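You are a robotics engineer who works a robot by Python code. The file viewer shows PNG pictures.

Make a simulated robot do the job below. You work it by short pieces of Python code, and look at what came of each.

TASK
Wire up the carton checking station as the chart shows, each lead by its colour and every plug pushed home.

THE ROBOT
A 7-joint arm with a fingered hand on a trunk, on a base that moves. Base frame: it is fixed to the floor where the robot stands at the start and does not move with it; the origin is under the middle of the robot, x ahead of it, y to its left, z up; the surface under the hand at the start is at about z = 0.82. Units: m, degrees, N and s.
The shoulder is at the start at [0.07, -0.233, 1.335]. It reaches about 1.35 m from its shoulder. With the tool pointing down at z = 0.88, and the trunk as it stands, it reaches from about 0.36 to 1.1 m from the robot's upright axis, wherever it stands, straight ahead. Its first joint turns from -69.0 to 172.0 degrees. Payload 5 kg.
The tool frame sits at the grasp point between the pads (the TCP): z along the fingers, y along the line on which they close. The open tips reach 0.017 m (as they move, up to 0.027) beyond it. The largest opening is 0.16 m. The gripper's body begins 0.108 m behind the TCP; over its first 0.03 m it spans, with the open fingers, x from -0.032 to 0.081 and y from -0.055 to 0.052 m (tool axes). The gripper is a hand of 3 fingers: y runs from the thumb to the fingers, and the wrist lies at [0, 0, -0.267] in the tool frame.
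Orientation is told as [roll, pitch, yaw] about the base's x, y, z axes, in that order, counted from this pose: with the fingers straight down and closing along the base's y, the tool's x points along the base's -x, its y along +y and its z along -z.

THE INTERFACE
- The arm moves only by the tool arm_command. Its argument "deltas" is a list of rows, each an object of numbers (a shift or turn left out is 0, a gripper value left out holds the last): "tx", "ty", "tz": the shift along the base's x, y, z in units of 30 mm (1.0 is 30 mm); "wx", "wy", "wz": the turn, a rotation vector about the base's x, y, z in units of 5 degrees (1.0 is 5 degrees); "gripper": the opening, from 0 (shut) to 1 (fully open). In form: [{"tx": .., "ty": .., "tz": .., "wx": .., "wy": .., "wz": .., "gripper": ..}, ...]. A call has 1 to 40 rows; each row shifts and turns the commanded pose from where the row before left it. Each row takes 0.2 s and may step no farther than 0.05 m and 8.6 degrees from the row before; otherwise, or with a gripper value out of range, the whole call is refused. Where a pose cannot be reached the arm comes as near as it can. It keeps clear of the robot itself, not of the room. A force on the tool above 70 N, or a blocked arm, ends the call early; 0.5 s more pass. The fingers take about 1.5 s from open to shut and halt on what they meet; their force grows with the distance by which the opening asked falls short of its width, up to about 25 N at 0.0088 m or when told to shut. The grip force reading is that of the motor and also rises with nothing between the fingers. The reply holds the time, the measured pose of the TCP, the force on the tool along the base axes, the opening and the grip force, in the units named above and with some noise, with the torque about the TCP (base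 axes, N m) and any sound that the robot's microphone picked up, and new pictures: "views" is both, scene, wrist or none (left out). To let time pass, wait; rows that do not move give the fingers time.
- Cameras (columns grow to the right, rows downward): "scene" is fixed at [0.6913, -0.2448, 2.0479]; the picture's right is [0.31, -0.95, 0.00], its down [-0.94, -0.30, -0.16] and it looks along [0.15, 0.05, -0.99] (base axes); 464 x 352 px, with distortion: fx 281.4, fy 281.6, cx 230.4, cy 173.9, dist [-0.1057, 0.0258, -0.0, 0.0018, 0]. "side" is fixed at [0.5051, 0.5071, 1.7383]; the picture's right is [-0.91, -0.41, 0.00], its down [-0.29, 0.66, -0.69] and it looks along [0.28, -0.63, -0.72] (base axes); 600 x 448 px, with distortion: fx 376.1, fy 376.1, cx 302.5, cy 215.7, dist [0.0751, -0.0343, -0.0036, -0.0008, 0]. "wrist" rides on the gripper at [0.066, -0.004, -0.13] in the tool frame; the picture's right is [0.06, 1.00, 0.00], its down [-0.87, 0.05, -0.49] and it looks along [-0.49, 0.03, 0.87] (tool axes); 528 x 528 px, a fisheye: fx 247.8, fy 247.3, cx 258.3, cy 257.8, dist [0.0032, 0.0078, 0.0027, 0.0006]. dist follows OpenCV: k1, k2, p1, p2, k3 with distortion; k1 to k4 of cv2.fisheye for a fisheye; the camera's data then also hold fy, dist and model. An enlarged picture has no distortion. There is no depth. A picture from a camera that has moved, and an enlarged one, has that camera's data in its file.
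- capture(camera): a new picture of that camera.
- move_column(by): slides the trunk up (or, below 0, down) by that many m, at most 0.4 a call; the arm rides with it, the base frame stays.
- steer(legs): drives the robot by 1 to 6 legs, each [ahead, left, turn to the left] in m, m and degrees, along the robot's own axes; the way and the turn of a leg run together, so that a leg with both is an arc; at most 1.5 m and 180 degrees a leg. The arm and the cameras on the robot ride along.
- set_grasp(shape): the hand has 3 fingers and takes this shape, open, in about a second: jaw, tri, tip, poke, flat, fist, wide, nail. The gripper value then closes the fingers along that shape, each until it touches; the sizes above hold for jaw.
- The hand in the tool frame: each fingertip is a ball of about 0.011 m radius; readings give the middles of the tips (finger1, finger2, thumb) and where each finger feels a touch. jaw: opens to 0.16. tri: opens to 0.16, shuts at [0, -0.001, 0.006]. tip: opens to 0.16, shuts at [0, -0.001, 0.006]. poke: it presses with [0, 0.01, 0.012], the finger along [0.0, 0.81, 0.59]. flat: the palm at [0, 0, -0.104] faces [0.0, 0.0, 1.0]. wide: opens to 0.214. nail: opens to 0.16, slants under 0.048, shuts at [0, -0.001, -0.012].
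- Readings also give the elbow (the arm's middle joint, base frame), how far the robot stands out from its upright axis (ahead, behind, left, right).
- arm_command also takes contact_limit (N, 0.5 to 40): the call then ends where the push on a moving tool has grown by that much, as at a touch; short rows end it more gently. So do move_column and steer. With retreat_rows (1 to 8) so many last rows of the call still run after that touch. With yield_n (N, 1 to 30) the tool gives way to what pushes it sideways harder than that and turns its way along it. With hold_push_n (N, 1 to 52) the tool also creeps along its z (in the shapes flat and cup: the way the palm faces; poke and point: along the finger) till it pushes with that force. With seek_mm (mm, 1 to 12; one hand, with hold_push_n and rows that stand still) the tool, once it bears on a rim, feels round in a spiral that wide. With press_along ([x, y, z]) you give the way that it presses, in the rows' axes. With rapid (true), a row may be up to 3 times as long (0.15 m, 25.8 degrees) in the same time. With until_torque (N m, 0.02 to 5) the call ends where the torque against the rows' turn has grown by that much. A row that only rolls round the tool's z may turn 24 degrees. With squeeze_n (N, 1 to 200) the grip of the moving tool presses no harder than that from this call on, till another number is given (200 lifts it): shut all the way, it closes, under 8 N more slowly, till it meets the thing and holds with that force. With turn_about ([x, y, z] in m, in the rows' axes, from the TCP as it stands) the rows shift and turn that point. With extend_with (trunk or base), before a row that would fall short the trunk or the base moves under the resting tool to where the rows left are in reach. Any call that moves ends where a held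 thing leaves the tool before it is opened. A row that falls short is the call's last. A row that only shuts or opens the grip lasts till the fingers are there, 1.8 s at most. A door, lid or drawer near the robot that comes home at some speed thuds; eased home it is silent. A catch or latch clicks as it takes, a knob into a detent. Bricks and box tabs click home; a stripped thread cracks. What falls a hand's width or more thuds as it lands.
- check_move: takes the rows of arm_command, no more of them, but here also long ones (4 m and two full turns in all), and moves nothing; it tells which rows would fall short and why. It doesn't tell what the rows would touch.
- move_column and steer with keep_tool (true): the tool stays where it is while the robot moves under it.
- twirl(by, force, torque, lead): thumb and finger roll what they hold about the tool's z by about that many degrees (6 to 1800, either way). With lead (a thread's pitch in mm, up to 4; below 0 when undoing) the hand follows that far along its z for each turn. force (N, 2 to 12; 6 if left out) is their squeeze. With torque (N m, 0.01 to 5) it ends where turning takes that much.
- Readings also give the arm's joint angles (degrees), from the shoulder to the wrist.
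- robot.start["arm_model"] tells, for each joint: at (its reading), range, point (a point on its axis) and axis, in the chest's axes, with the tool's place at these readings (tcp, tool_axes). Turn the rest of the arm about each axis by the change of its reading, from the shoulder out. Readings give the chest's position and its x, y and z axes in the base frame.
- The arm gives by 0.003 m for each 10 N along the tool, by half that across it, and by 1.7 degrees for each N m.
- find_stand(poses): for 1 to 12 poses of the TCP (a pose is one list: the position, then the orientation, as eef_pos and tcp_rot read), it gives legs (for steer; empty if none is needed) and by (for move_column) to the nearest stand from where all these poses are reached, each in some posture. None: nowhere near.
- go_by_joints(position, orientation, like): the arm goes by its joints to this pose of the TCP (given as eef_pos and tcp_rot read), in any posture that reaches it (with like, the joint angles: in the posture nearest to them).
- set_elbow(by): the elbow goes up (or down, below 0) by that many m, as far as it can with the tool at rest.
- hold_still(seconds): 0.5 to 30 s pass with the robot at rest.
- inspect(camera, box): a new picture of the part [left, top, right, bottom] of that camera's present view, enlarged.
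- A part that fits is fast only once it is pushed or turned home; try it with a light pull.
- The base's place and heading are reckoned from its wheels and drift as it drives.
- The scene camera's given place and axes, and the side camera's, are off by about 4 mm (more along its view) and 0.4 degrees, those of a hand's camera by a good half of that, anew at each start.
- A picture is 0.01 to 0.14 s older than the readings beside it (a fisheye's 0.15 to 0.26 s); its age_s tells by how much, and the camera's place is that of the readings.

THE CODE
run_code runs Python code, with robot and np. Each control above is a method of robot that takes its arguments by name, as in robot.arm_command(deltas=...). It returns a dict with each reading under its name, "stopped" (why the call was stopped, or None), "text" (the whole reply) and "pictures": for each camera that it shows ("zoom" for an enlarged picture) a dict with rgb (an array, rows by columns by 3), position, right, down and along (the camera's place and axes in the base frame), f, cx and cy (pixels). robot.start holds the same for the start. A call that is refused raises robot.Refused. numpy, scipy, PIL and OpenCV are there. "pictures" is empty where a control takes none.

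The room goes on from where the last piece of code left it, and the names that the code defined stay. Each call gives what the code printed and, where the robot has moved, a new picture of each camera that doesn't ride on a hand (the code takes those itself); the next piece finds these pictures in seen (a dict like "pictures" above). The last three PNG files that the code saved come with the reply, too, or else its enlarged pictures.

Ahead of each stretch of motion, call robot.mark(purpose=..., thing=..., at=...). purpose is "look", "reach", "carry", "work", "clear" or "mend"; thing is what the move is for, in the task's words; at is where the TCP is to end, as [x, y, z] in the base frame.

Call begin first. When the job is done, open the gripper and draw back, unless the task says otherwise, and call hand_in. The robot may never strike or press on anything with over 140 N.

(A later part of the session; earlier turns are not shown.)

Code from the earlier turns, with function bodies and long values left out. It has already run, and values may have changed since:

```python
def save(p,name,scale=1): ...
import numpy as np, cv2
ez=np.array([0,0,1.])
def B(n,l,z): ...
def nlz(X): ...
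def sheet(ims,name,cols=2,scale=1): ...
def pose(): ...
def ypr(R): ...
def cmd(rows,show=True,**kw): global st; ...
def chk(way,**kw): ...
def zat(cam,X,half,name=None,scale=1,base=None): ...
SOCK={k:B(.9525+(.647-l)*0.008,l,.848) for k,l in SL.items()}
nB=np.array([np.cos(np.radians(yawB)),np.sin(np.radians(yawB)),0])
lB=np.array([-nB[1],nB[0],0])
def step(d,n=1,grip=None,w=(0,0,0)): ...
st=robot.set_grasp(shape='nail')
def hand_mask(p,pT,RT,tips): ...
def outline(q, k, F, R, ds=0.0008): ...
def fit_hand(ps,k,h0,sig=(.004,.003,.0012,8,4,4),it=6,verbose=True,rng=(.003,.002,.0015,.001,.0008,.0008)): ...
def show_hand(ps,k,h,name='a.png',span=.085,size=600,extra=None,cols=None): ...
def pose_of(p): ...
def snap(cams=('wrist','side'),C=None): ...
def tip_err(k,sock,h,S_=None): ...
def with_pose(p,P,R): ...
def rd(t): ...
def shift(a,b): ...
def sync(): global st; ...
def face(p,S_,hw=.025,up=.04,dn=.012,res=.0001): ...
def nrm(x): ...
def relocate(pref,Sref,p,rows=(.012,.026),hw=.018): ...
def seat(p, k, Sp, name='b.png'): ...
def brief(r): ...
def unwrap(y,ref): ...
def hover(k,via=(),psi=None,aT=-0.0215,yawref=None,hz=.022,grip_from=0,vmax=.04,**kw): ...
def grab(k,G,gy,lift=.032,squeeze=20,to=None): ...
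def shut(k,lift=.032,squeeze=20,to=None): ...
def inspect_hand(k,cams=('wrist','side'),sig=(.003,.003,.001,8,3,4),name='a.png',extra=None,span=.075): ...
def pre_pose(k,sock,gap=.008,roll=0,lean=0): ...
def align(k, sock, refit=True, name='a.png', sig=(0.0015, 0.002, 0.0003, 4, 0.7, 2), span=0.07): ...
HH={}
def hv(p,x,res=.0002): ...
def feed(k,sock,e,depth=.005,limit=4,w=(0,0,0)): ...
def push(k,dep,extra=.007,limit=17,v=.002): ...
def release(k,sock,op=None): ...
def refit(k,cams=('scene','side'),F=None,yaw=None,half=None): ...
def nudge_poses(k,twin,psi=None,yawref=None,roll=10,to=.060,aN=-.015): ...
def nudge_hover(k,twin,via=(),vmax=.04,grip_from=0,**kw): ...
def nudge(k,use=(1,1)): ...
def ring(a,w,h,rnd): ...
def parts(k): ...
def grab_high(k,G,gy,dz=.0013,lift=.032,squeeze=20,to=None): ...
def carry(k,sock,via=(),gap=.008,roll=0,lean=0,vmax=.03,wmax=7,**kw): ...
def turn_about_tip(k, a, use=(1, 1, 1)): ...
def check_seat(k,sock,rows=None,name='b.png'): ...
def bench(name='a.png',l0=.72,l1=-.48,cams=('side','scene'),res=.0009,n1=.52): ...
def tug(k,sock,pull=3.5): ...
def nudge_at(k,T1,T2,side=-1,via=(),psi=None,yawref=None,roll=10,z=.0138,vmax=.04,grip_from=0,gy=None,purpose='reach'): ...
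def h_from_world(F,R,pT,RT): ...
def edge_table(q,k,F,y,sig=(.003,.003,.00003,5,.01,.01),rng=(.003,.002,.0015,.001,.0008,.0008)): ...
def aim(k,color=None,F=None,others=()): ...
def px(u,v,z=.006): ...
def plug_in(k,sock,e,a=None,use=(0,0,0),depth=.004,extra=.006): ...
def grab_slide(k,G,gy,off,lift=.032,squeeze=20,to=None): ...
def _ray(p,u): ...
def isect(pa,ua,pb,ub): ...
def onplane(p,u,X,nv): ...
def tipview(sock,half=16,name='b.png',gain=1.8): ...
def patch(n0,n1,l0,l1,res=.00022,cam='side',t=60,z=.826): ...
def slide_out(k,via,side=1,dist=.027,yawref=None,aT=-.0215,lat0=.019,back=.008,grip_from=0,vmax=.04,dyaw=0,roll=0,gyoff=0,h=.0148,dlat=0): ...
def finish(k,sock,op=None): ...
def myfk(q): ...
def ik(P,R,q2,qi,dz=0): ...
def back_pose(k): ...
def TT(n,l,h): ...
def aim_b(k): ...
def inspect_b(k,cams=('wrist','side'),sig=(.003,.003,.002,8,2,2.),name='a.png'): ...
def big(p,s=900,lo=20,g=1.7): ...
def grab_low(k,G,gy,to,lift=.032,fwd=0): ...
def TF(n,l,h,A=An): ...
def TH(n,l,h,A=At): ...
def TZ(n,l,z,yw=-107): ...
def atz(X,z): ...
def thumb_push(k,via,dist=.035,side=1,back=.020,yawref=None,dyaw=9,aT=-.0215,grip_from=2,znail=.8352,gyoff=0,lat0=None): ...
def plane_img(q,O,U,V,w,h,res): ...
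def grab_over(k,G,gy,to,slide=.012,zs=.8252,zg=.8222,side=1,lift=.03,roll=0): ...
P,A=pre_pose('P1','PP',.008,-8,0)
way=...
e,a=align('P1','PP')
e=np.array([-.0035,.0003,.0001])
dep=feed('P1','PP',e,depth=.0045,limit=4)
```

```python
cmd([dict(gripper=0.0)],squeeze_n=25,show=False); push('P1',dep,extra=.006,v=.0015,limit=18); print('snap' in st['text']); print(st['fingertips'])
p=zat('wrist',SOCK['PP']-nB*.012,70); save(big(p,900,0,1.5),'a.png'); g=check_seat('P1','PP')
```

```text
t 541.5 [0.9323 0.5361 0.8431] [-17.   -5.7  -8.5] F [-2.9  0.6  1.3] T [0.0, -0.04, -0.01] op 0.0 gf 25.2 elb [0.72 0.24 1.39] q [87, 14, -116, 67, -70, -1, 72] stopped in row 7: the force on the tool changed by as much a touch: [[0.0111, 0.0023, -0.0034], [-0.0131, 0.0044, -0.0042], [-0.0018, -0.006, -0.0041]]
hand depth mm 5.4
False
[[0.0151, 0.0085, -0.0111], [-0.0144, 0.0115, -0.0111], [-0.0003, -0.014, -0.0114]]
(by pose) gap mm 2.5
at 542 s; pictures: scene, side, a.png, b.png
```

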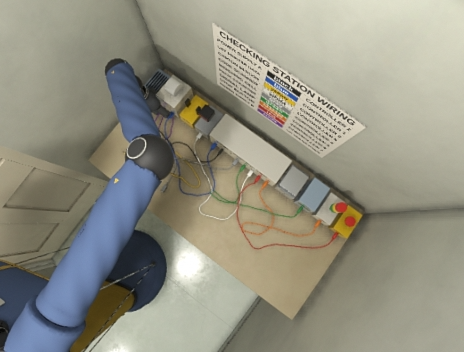

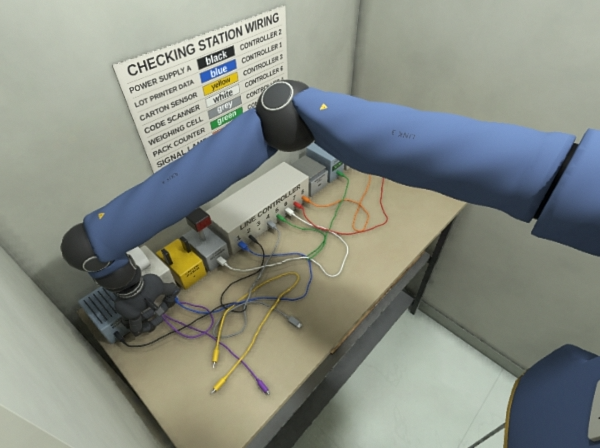

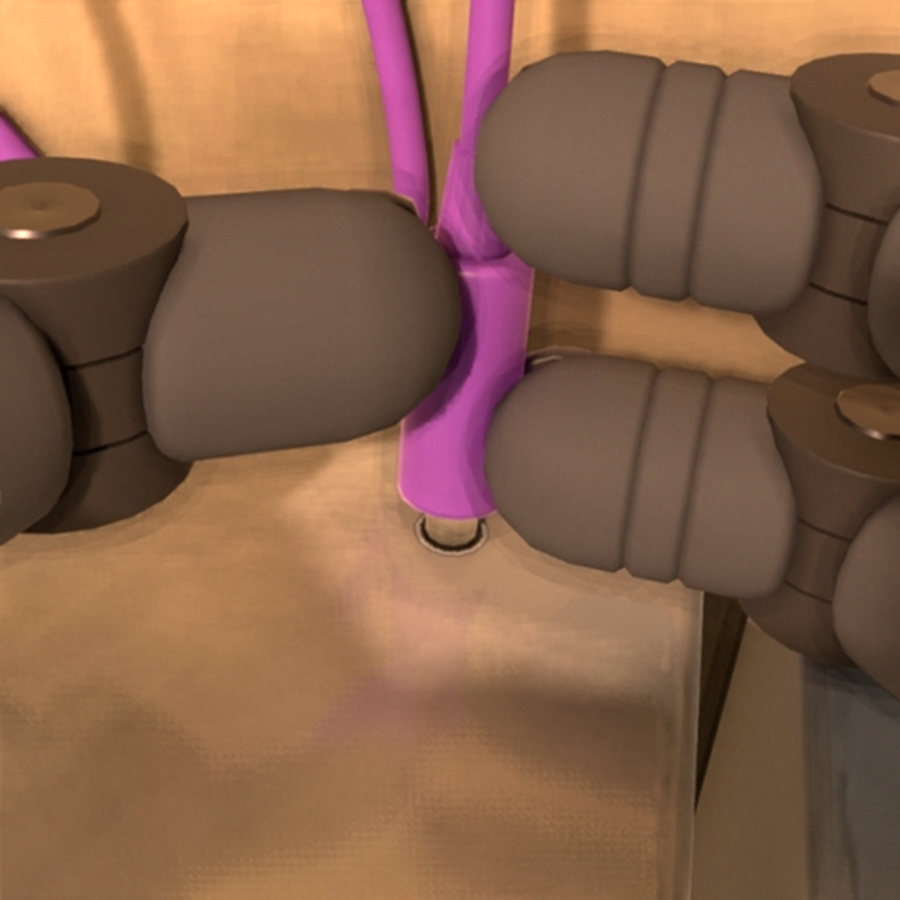

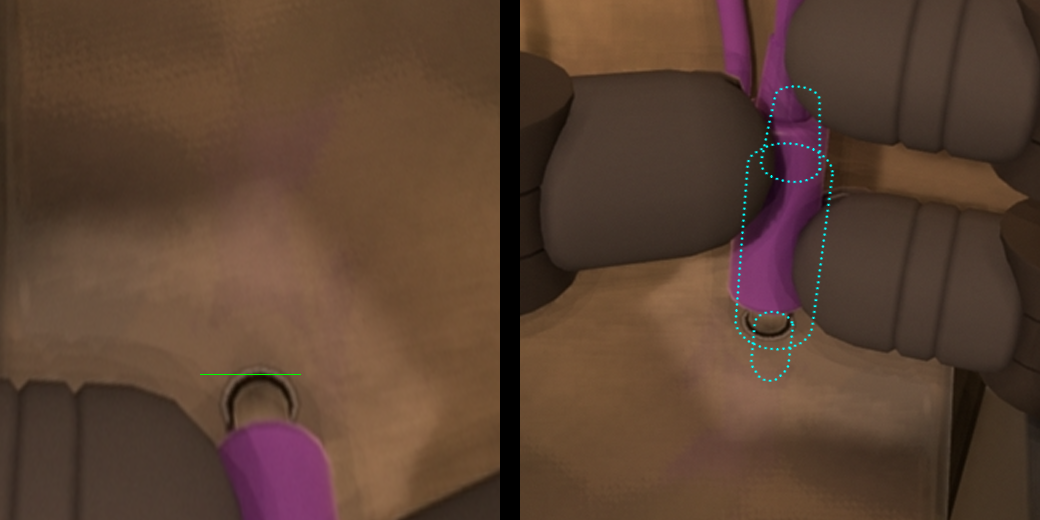

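```python
robot.mark(purpose='mend',thing='purple plug into LOT PRINTER POWER',at=(pose()[0]+nB*.007+ez*.003).tolist())
cmd(step(ez*.0030-nB*.0003,2,w=tuple(lB*3.0))+[{},{},{}],contact_limit=8); sync(); print(st.get('mean force'))
cmd(step(nB*.008,6)+[{},{}],contact_limit=14); sync(); print('snap' in st['text'])
p=zat('wrist',SOCK['PP']-nB*.012,70); save(big(p,900,0,1.5),'a.png'); print(st['fingertips'])
```

```text
t 542.7 [0.9311 0.5381 0.8455] [-17.   -2.3  -8.1] F [-2.9 -1.  -0.6] T [0.03, 0.04, -0.07] op 0.0 gf 25.1 elb [0.72 0.25 1.38] q [87, 14, -116, 64, -71, 3, 69]  touch: [[0.0109, 0.0021, -0.0024], [-0.0143, 0.0035, -0.0036], [-0.0031, -0.0059, -0.003]]
[-3.05, -0.01, -0.58]
t 544.5 [0.9356 0.5376 0.8472] [-16.9  -2.3  -8.2] F [-9.9 -2.2  0.6] T [0.02, -0.06, -0.06] op 0.0 gf 24.9 elb [0.72 0.25 1.38] q [86, 13, -116, 62, -71, 4, 68]  touch: [[0.0101, 0.0021, -0.0027], [-0.0132, 0.0045, -0.0036], [-0.0029, -0.0054, -0.0036]] heard: snap
True
[[0.0151, 0.0085, -0.0111], [-0.015, 0.0114, -0.0114], [-0.0003, -0.014, -0.0114]]
at 545 s; pictures: scene, side, a.png
```

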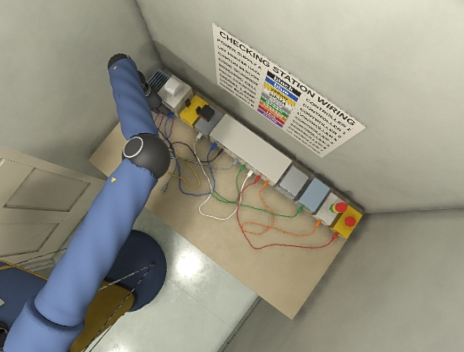

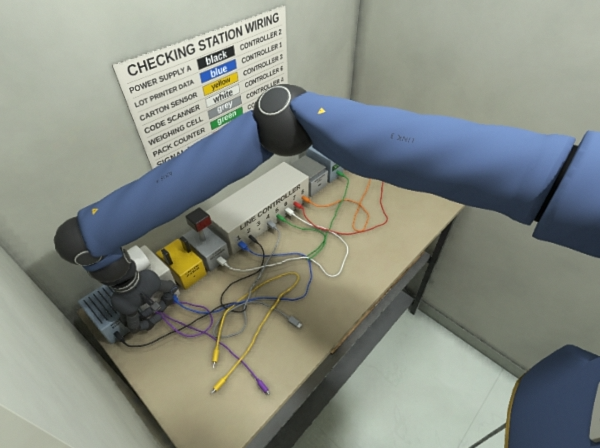

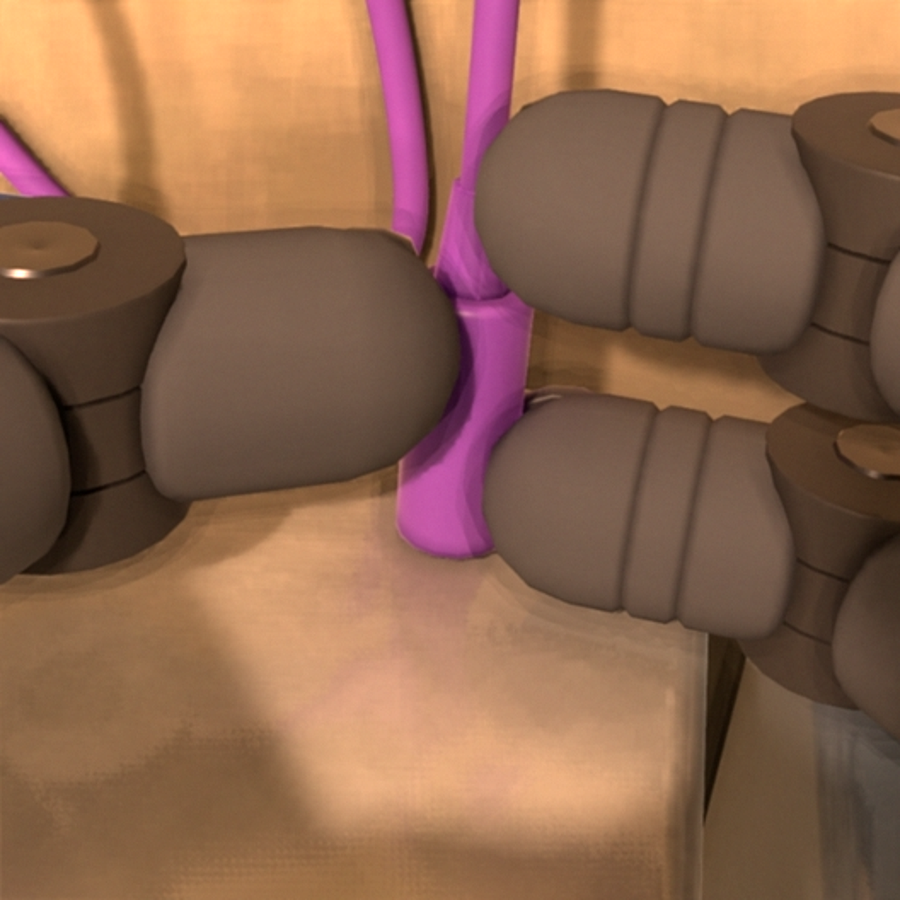

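```python
robot.mark(purpose='work',thing='purple plug into LOT PRINTER POWER',at=(pose()[0]+nB*.001).tolist())
g=check_seat('P1','PP',name='c.png')
cmd(step(nB*.003+ez*.0002-lB*.0004,3)+[{},{}],contact_limit=8); sync(); g=check_seat('P1','PP')
p=zat('wrist',SOCK['PP']-nB*.004,25); save(big(p,900,0,1.5),'a.png')
```

```text
(by pose) gap mm 1.6
t 545.7 [0.9357 0.5376 0.8472] [-16.9  -2.2  -8.1] F [-17.5  -1.2   1.5] T [0.0, -0.07, -0.07] op 0.0 gf 25.1 elb [0.72 0.25 1.38] q [86, 13, -116, 62, -71, 4, 68]  touch: [[0.011, 0.0019, -0.0034], [-0.0132, 0.004, -0.0039], [-0.0032, -0.0062, -0.0027]]
(by pose) gap mm 1.5
at 546 s; pictures: scene, side, c.png, b.png, a.png
```

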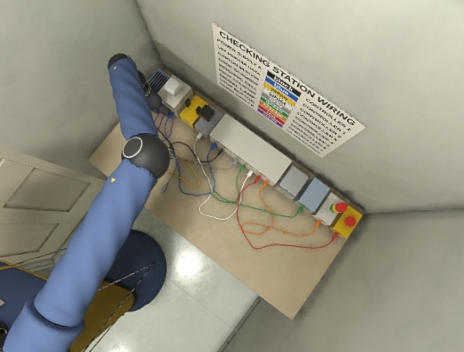

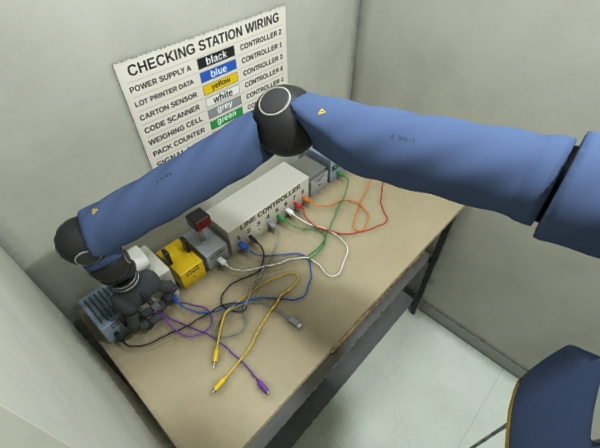

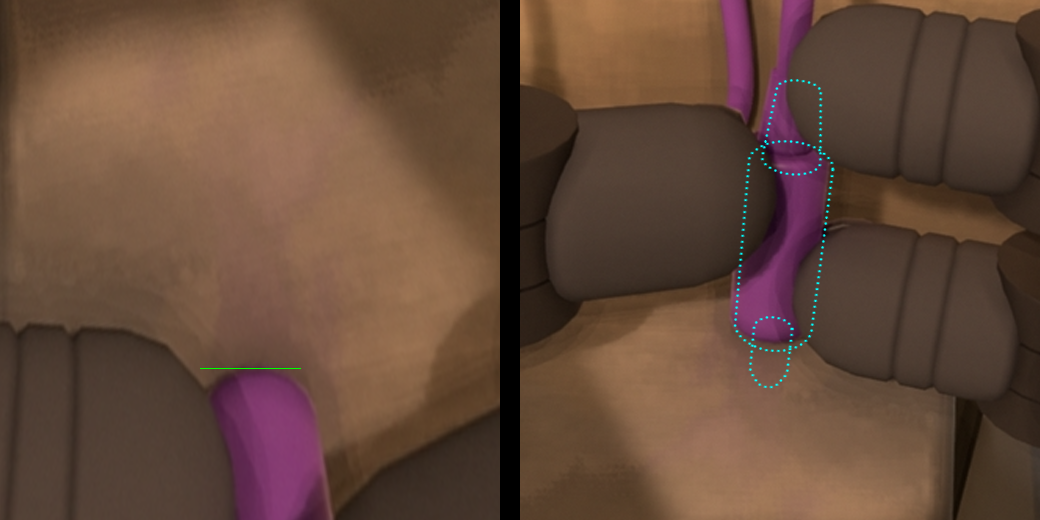

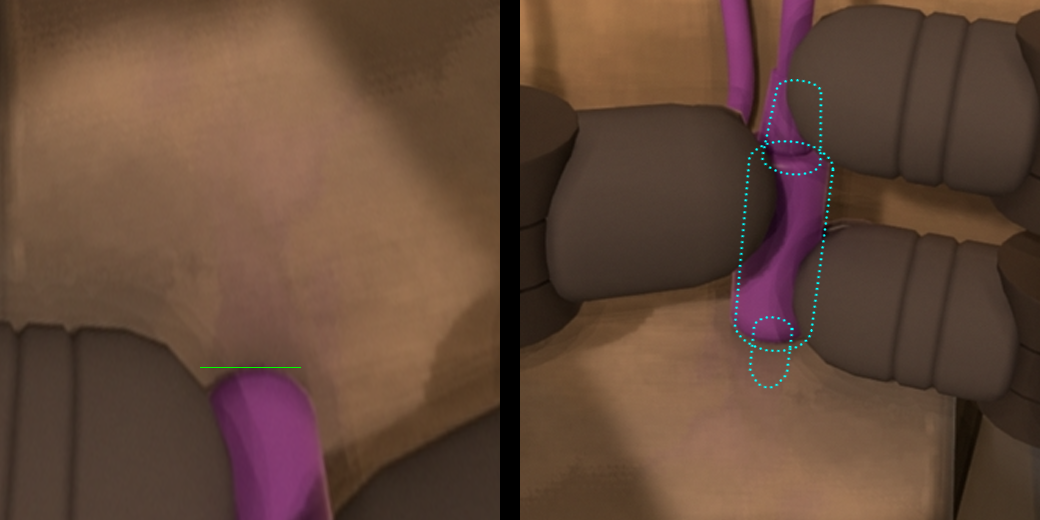

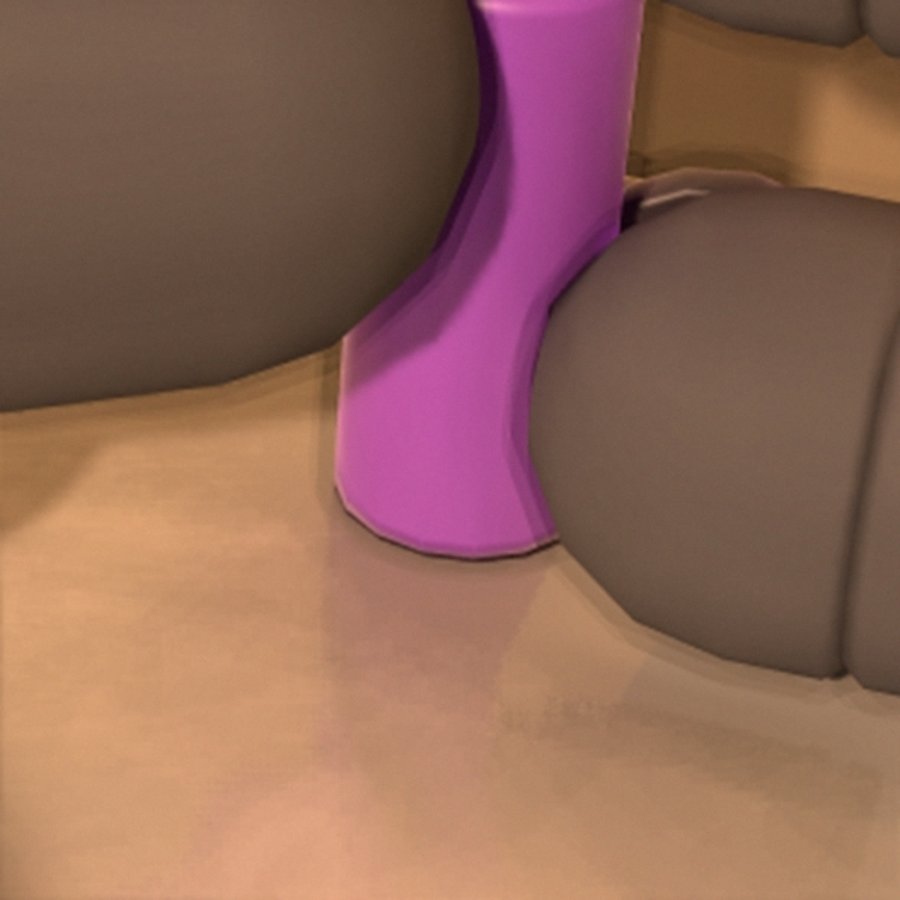

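```python
g=tug('P1','PP'); F=np.array(st.get('mean force'))@nB; print(g,F)
p=zat('wrist',SOCK['PP']-nB*.004,25); save(big(p,700,0,1.5),'b.png')
if g<.0025 and F>1.2: release('P1','PP',op=.018)
img=np.array(patch(.56,.98,.66,.15,res=.0004)); save(img,'a.png')
```

```text
t 546.6 [0.9357 0.5375 0.8473] [-16.9  -2.3  -8.1] F [-7.9  0.   0.4] T [0.03, 0.03, -0.03] op 0.0 gf 24.7 elb [0.72 0.25 1.38] q [86, 14, -116, 63, -71, 3, 68]  touch: [[0.0112, 0.0022, -0.0018], [-0.0129, 0.0041, -0.0043], [-0.0033, -0.0062, -0.0023]]
t 547.5 [0.9356 0.5372 0.8476] [-16.8  -2.3  -8.1] F [-0.6  2.3 -1.4] T [0.02, 0.04, 0.05] op 0.0 gf 25.4 elb [0.72 0.25 1.38] q [87, 14, -116, 63, -71, 3, 68]  touch: [[0.0108, 0.0018, -0.0033], [-0.0146, 0.0045, -0.0028], [-0.0026, -0.0066, -0.0022]]
(by pose) gap mm 0.4
0.0004116503295315273 -0.5815171507203538
at 548 s; pictures: scene, side, c.png, b.png, a.png
```

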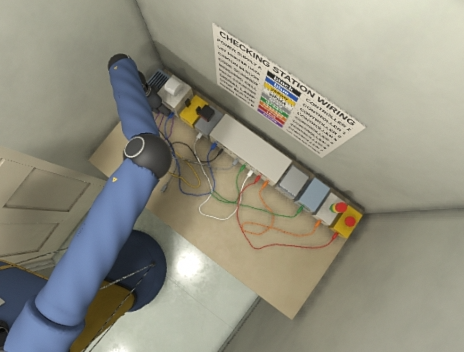

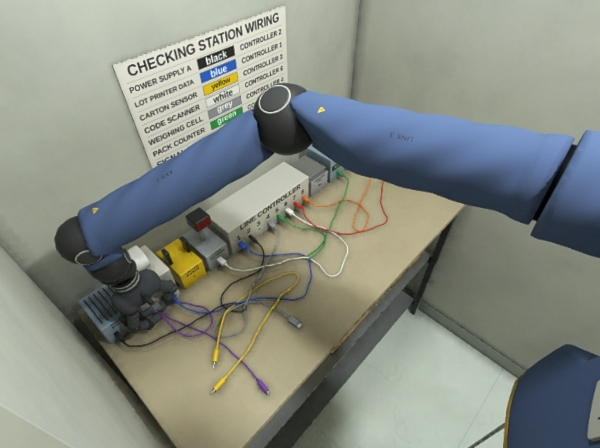

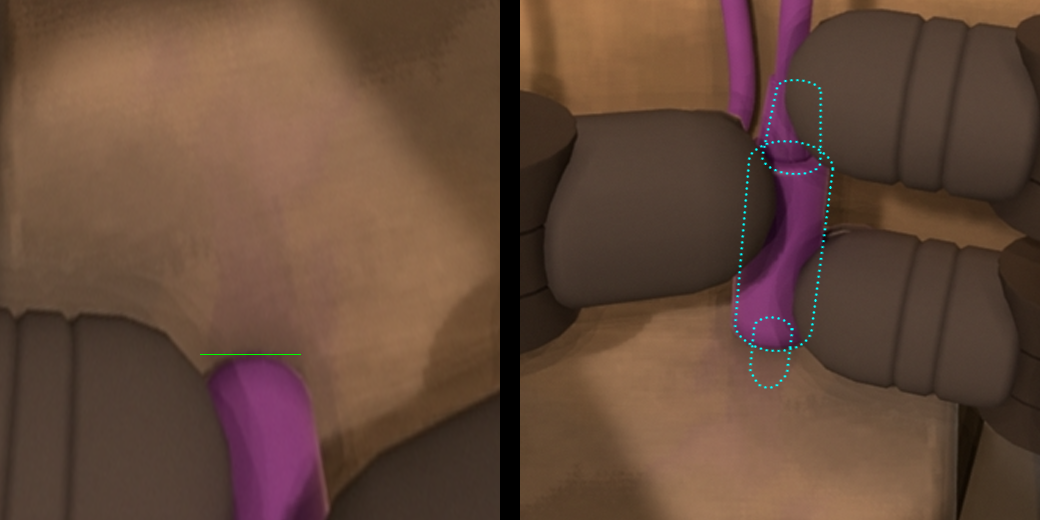

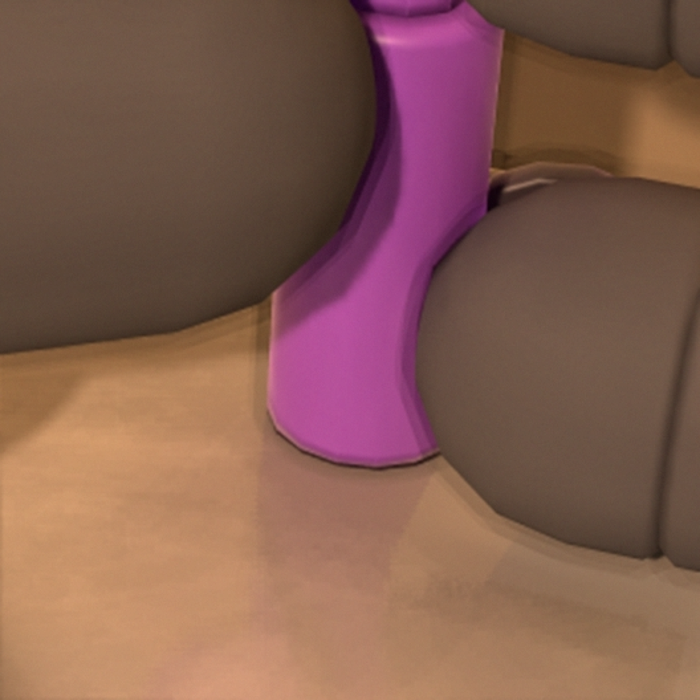

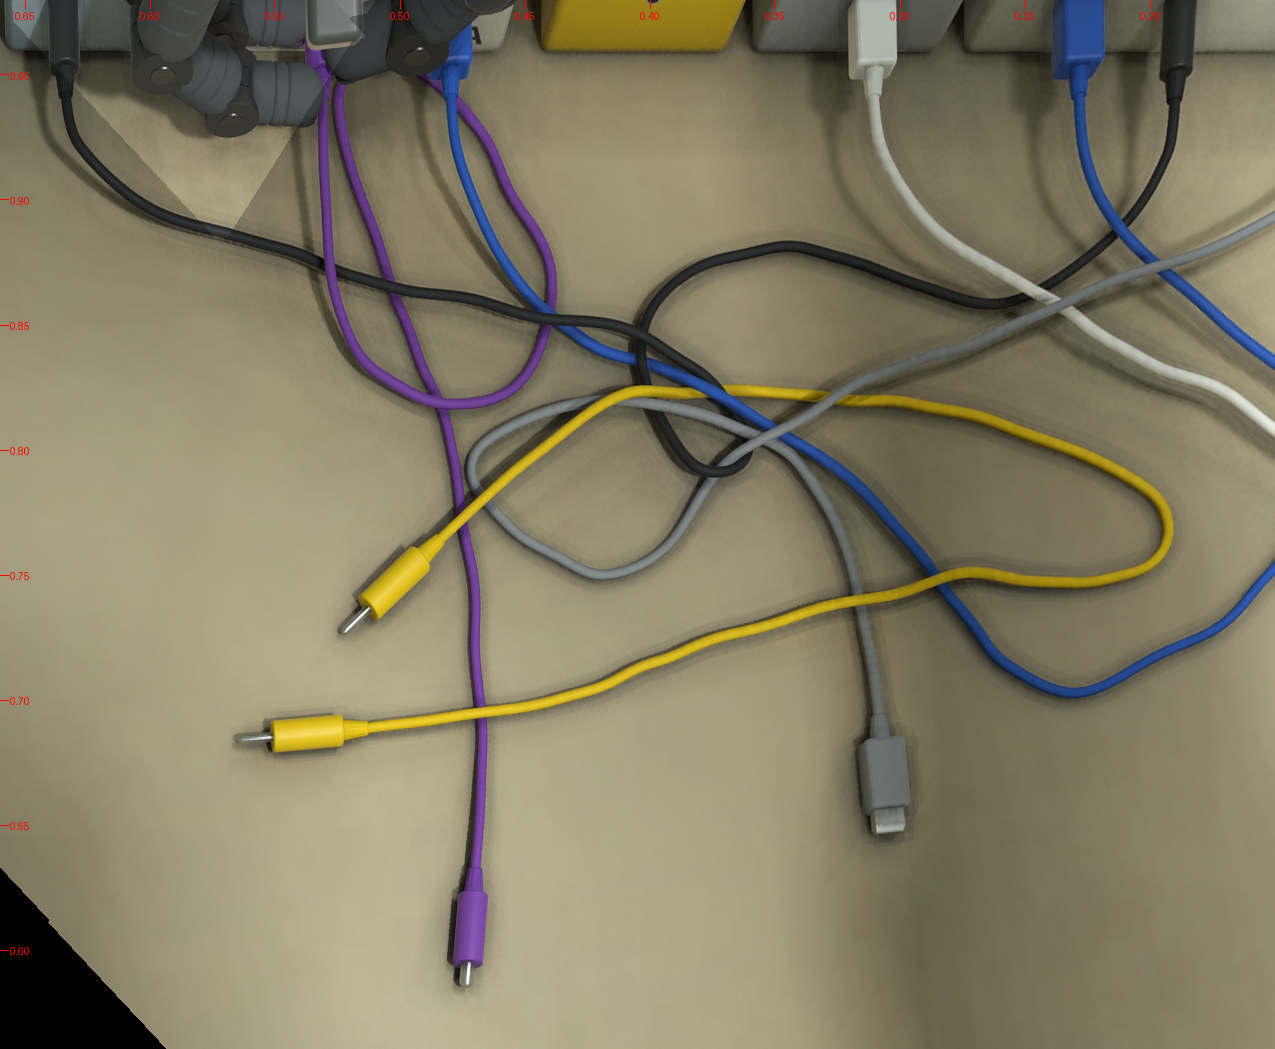

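```python
cmd(step(-nB*.0013,2)+[{},{}]); F=np.array(st.get('mean force'))@nB
p=zat('wrist',SOCK['PP']-nB*.004,25); save(big(p,600,0,1.5),'b.png'); g=check_seat('P1','PP',name='c.png'); print(F,g)
if F>1.2 and g<.0015: release('P1','PP',op=.018)
sh=refit('Y2',F=(.686,.552),yaw=73,cams=('side',))+refit('Y1',F=(.735,.511),yaw=110,cams=('side',)); sheet(sh,'a.png',cols=2)
```

```text
t 548.4 [0.9356 0.5372 0.8477] [-16.9  -2.3  -8.1] F [ 2.8  1.7 -1.6] T [0.01, 0.08, 0.01] op 0.0 gf 24.8 elb [0.72 0.25 1.38] q [87, 14, -116, 63, -71, 3, 68]  touch: [[0.0109, 0.0018, -0.0032], [-0.0148, 0.0044, -0.0041], [-0.0033, -0.0053, -0.0029]]
(by pose) gap mm 0.3
2.7544449129332147 0.0003290118781354328
t 550.2 [0.937  0.5368 0.8477] [-16.9  -2.3  -8.2] F [ 0.2  0.1 -0.5] T [-0.03, 0.02, 0.02] op 0.0179 gf 0.1 elb [0.72 0.25 1.38] q [87, 14, -116, 63, -71, 3, 68] 
Y2 side [0.6852 0.5501 0.827 ] 76.0
Y1 side [0.7381 0.511  0.827 ] 114.6
at 550 s; pictures: scene, side, b.png, c.png, a.png
```

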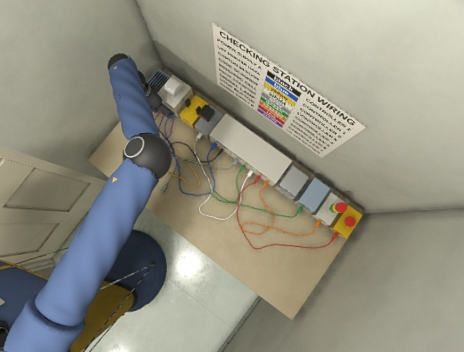

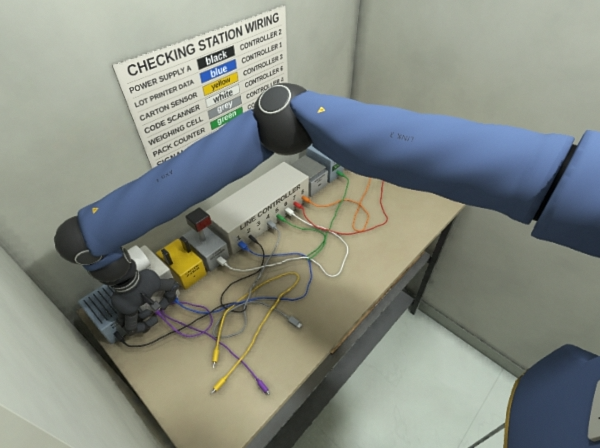

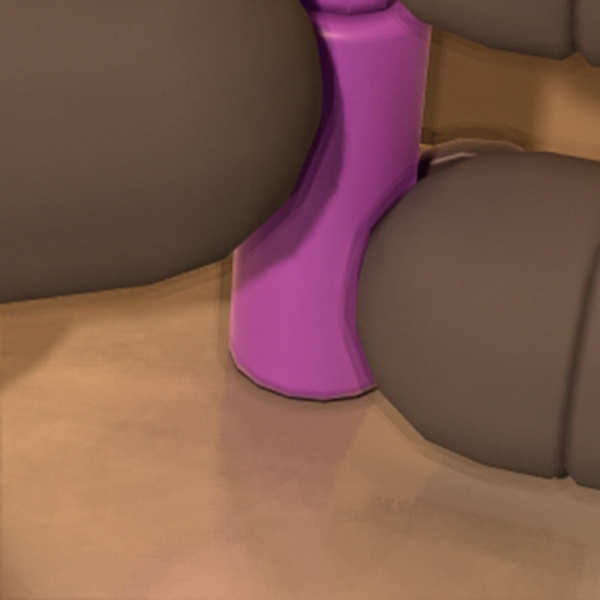

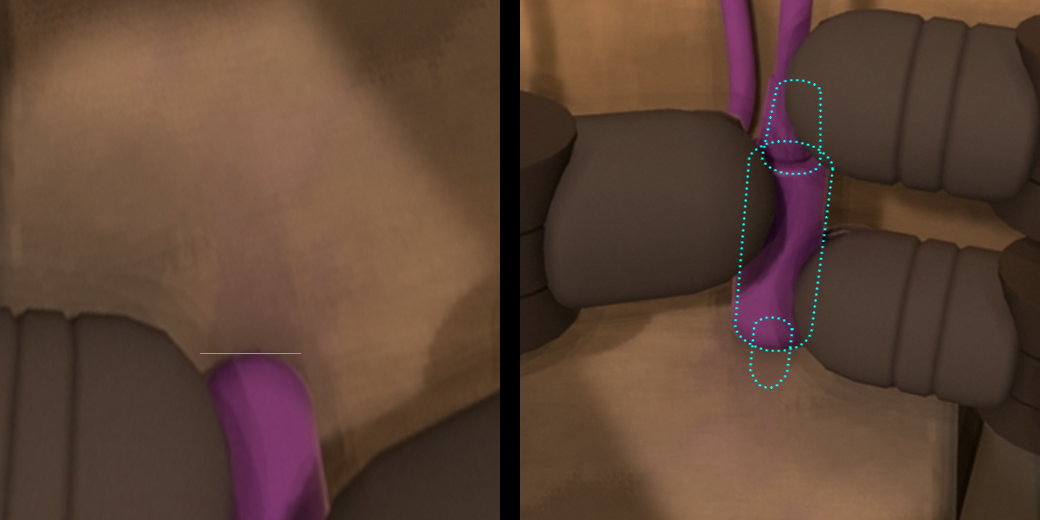

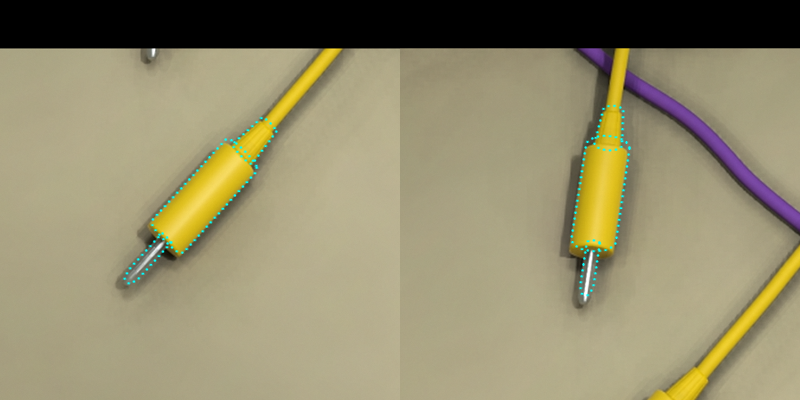

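```python
sync(); P,R=pose(); A0=tuple(ypr(R))
hover('Y2',via=[(P-R[:,2]*.04-nB*.018,A0),(B(.80,.535,.90),(35,0,0))],psi=4,aT=-.0232,grip_from=1)
G,gy=aim('Y2')
```

```text
t 553.8 [0.6835 0.525  0.8437] [80.1 -0.1 -0.2] F [ 0.2 -0.3 -0.3] T [-0.03, -0.02, 0.01] op 0.0204 gf 0.0 elb [0.73 0.17 1.44] q [93, 21, -124, 104, -57, -6, 1] 
plug [0.685  0.5527 0.827 ] 75.6 moved [ 2.7 -0.1] hand err a,b,z [-2.9  4.3 22.7] yaw err 0.5
at 554 s; pictures: scene, side, a.png
```

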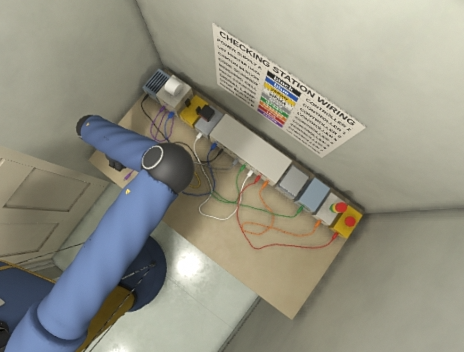

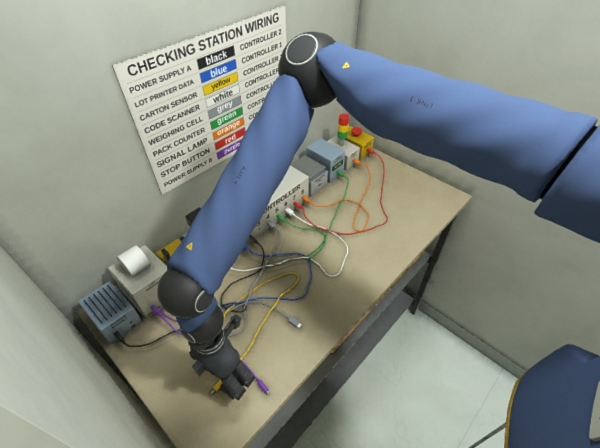

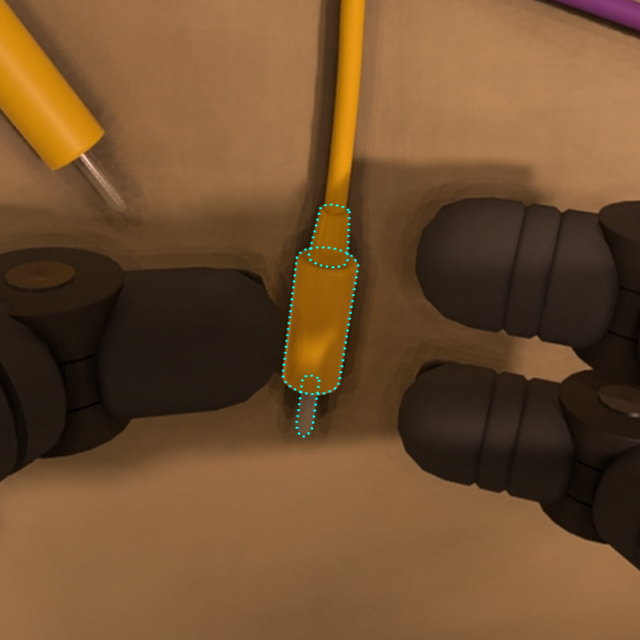

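```python
ok=grab_over('Y2',G,gy,'3',slide=0,zg=.8222)
if ok:
    HH['Y2']=np.array([-.0245,-.001,-.003,1.5,-1,0]); inspect_hand('Y2')
```

```text
t 555.4 [0.6885 0.5287 0.8199] [79.7 -0.2 -0.1] F [ 0.1 -0.2 -0.2] T [-0.02, -0.02, -0.01] op 0.0204 gf 0.1 elb [0.73 0.18 1.42] q [91, 20, -124, 102, -56, -6, 0] 
z 0.8208333193341564 err [ 0.2 -1.2 -0.7]
t 556.9 [0.6884 0.5285 0.8203] [79.6  0.1  0.4] F [-0.  -0.   0.6] T [-0.02, 0.0, 0.0] op 0.0035 gf 5.4 elb [0.73 0.18 1.42] q [91, 20, -124, 102, -57, -5, 0]  touch: [[0.0108, 0.0021, -0.0033], [-0.0131, 0.004, -0.0049], [-0.0035, -0.0059, -0.0051]]
t 557.7 [0.6901 0.5298 0.8346] [79.6  0.1  0.2] F [ 0.3  0.  -0.1] T [-0.01, 0.02, 0.02] op 0.0027 gf 5.0 elb [0.73 0.18 1.43] q [93, 20, -125, 103, -57, -4, 0]  touch: [[0.0104, 0.0022, -0.0027], [-0.0128, 0.0039, -0.0051], [-0.004, -0.0065, -0.005]]
t 558.7 [0.6889 0.5282 0.85  ] [79.5  0.   0.4] F [ 0.5  0.3 -0.6] T [0.0, 0.01, -0.02] op 0.0011 gf 20.2 elb [0.73 0.17 1.45] q [94, 21, -124, 104, -58, -4, 1]  touch: [[0.0103, 0.0019, -0.0025], [-0.0113, 0.0032, -0.002], [-0.0039, -0.0058, -0.0025]]
[[0.0147, 0.0096, -0.012], [-0.0153, 0.0121, -0.011], [0.0002, -0.0138, -0.0125]]
hand fit F [-22.7  -1.7  -3.4] psi,pitch,roll [ 1.7 -0.1 -0. ] tip [-36.7  -2.1  -3.4] +- [0.2 0.1 0.3] [0.3 1.5 0. ]
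at 559 s; pictures: scene, side, a.png
```

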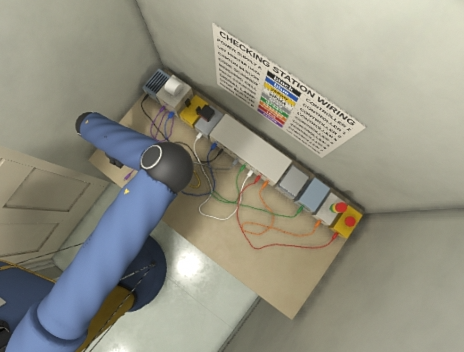

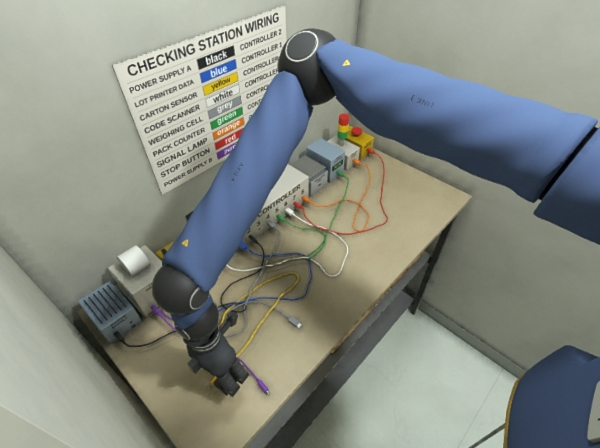

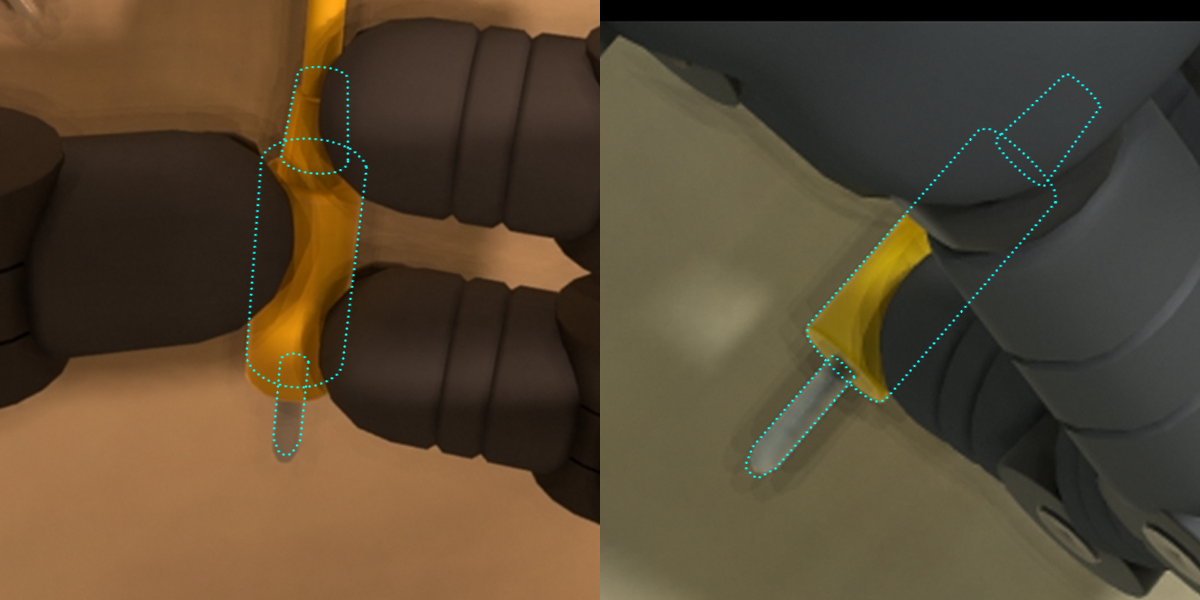

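```python
HH['Y2']=np.array([-.0245,-.0017,-.003,1.7,-.5,0]); inspect_hand('Y2',cams=('wrist',),sig=(.003,.003,.0005,8,1,4),name='c.png')
P,A=pre_pose('Y2','3',.008,1.5,0); print(nlz(P),A)
way=[(B(.69,.47,.91),(70,0,0)),(B(.71,.33,.955),(40,0,0)),(B(.76,.20,.95),(5,0,1)),(B(.85,.163,.895),(-15,0,1.5))]
chk(way+[(P,A)])
e,a=carry('Y2','3',via=way,gap=.012,roll=1.5)
print(e,a)
```

```text
hand fit F [-25.   -1.9  -3. ] psi,pitch,roll [ 1.5 -1.   0. ] tip [-39.   -2.2  -2.7] +- [0.4 0.1 0.5] [0.3 0.9 0. ]
[0.914  0.1628 0.8492] [-17.7651  -1.0215   1.4747]
17 rows; every row is in reach
to [0.91   0.1628 0.8492] [-17.8  -1.    1.5]
t 563.2 [0.9099 0.1631 0.8466] [-17.6  -0.9   1.1] F [ 0.4  0.1 -0.2] T [0.03, 0.03, -0.01] op 0.0002 gf 20.1 elb [ 0.65 -0.12  1.42] q [91, 53, -120, 89, -59, 0, 54]  touch: [[0.0103, 0.002, -0.0033], [-0.0118, 0.0045, -0.0041], [-0.0043, -0.0067, -0.0023]]
hand fit F [-25.2  -1.5  -3. ] psi,pitch,roll [ 1.2 -1.2  0. ] tip [-39.2  -1.8  -2.7] +- [0.3 0.1 0.3] [0.3 0.7 0. ]
socket seen off by [-0.   0.3 -0. ] size [4.5 4.2]
tip-socket n,l,z [-12.    0.6  -1.9] yaw,pitch,roll 0.4 -0.3 1.1
[-0.012   0.0006 -0.0019] [ 0.3793 -0.271   1.1033]
at 563 s; pictures: scene, side, c.png, a.png
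```

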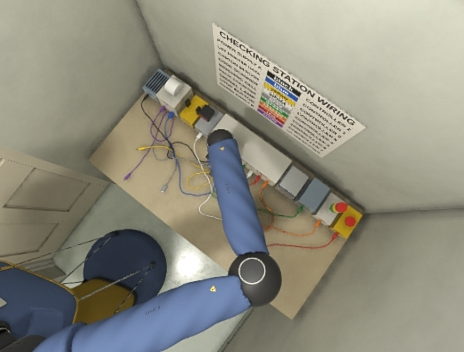

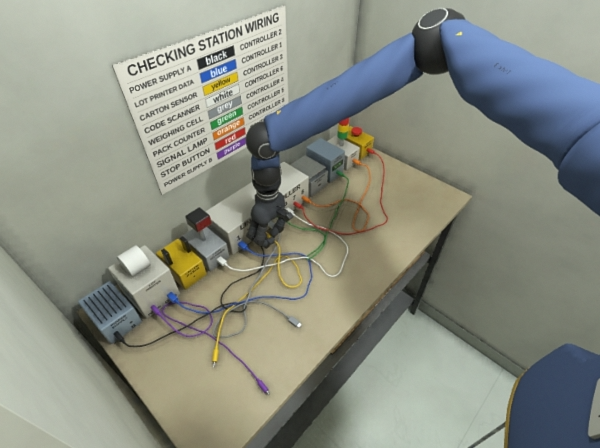

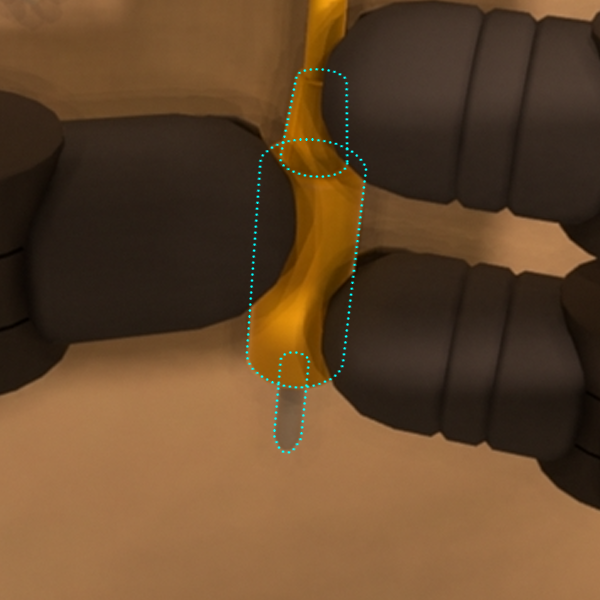

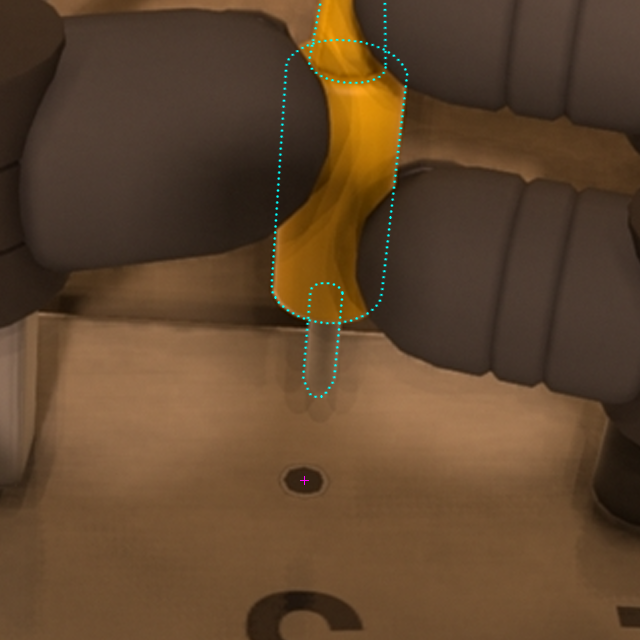

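```python
robot.mark(purpose='work',thing='yellow plug into CONTROLLER 3',at=(pose()[0]+nB*.026).tolist())
cmd(step(nB*.003-lB*.0004+ez*.0017,1)+step(nB*.005,2)+[{},{}],contact_limit=4)
e,a=align('Y2','3'); tipview('3',half=14,gain=1.7)
```

```text
t 564.6 [0.9178 0.1648 0.8499] [-17.6  -1.1   1.1] F [ 0.2  0.  -0.3] T [0.02, -0.03, 0.02] op 0.0002 gf 19.6 elb [ 0.65 -0.12  1.42] q [92, 52, -122, 89, -59, 2, 54]  touch: [[0.01, 0.0019, -0.0036], [-0.0118, 0.0054, -0.0038], [-0.0041, -0.0053, -0.0029]]
hand fit F [-25.3  -1.4  -3. ] psi,pitch,roll [ 0.9 -1.1  0. ] tip [-39.3  -1.6  -2.7] +- [0.3 0.1 0.3] [0.3 0.7 0. ]
socket seen off by [-0.   1.3 -0.3] size [4.4 4.4]
tip-socket n,l,z [-3.6  1.4  1. ] yaw,pitch,roll 0.7 -0.0 1.1
n [-1.68 18.31] l [24.27  1.34] z [-0.4  16.68]
at 565 s; pictures: scene, side, a.png, b.png
```

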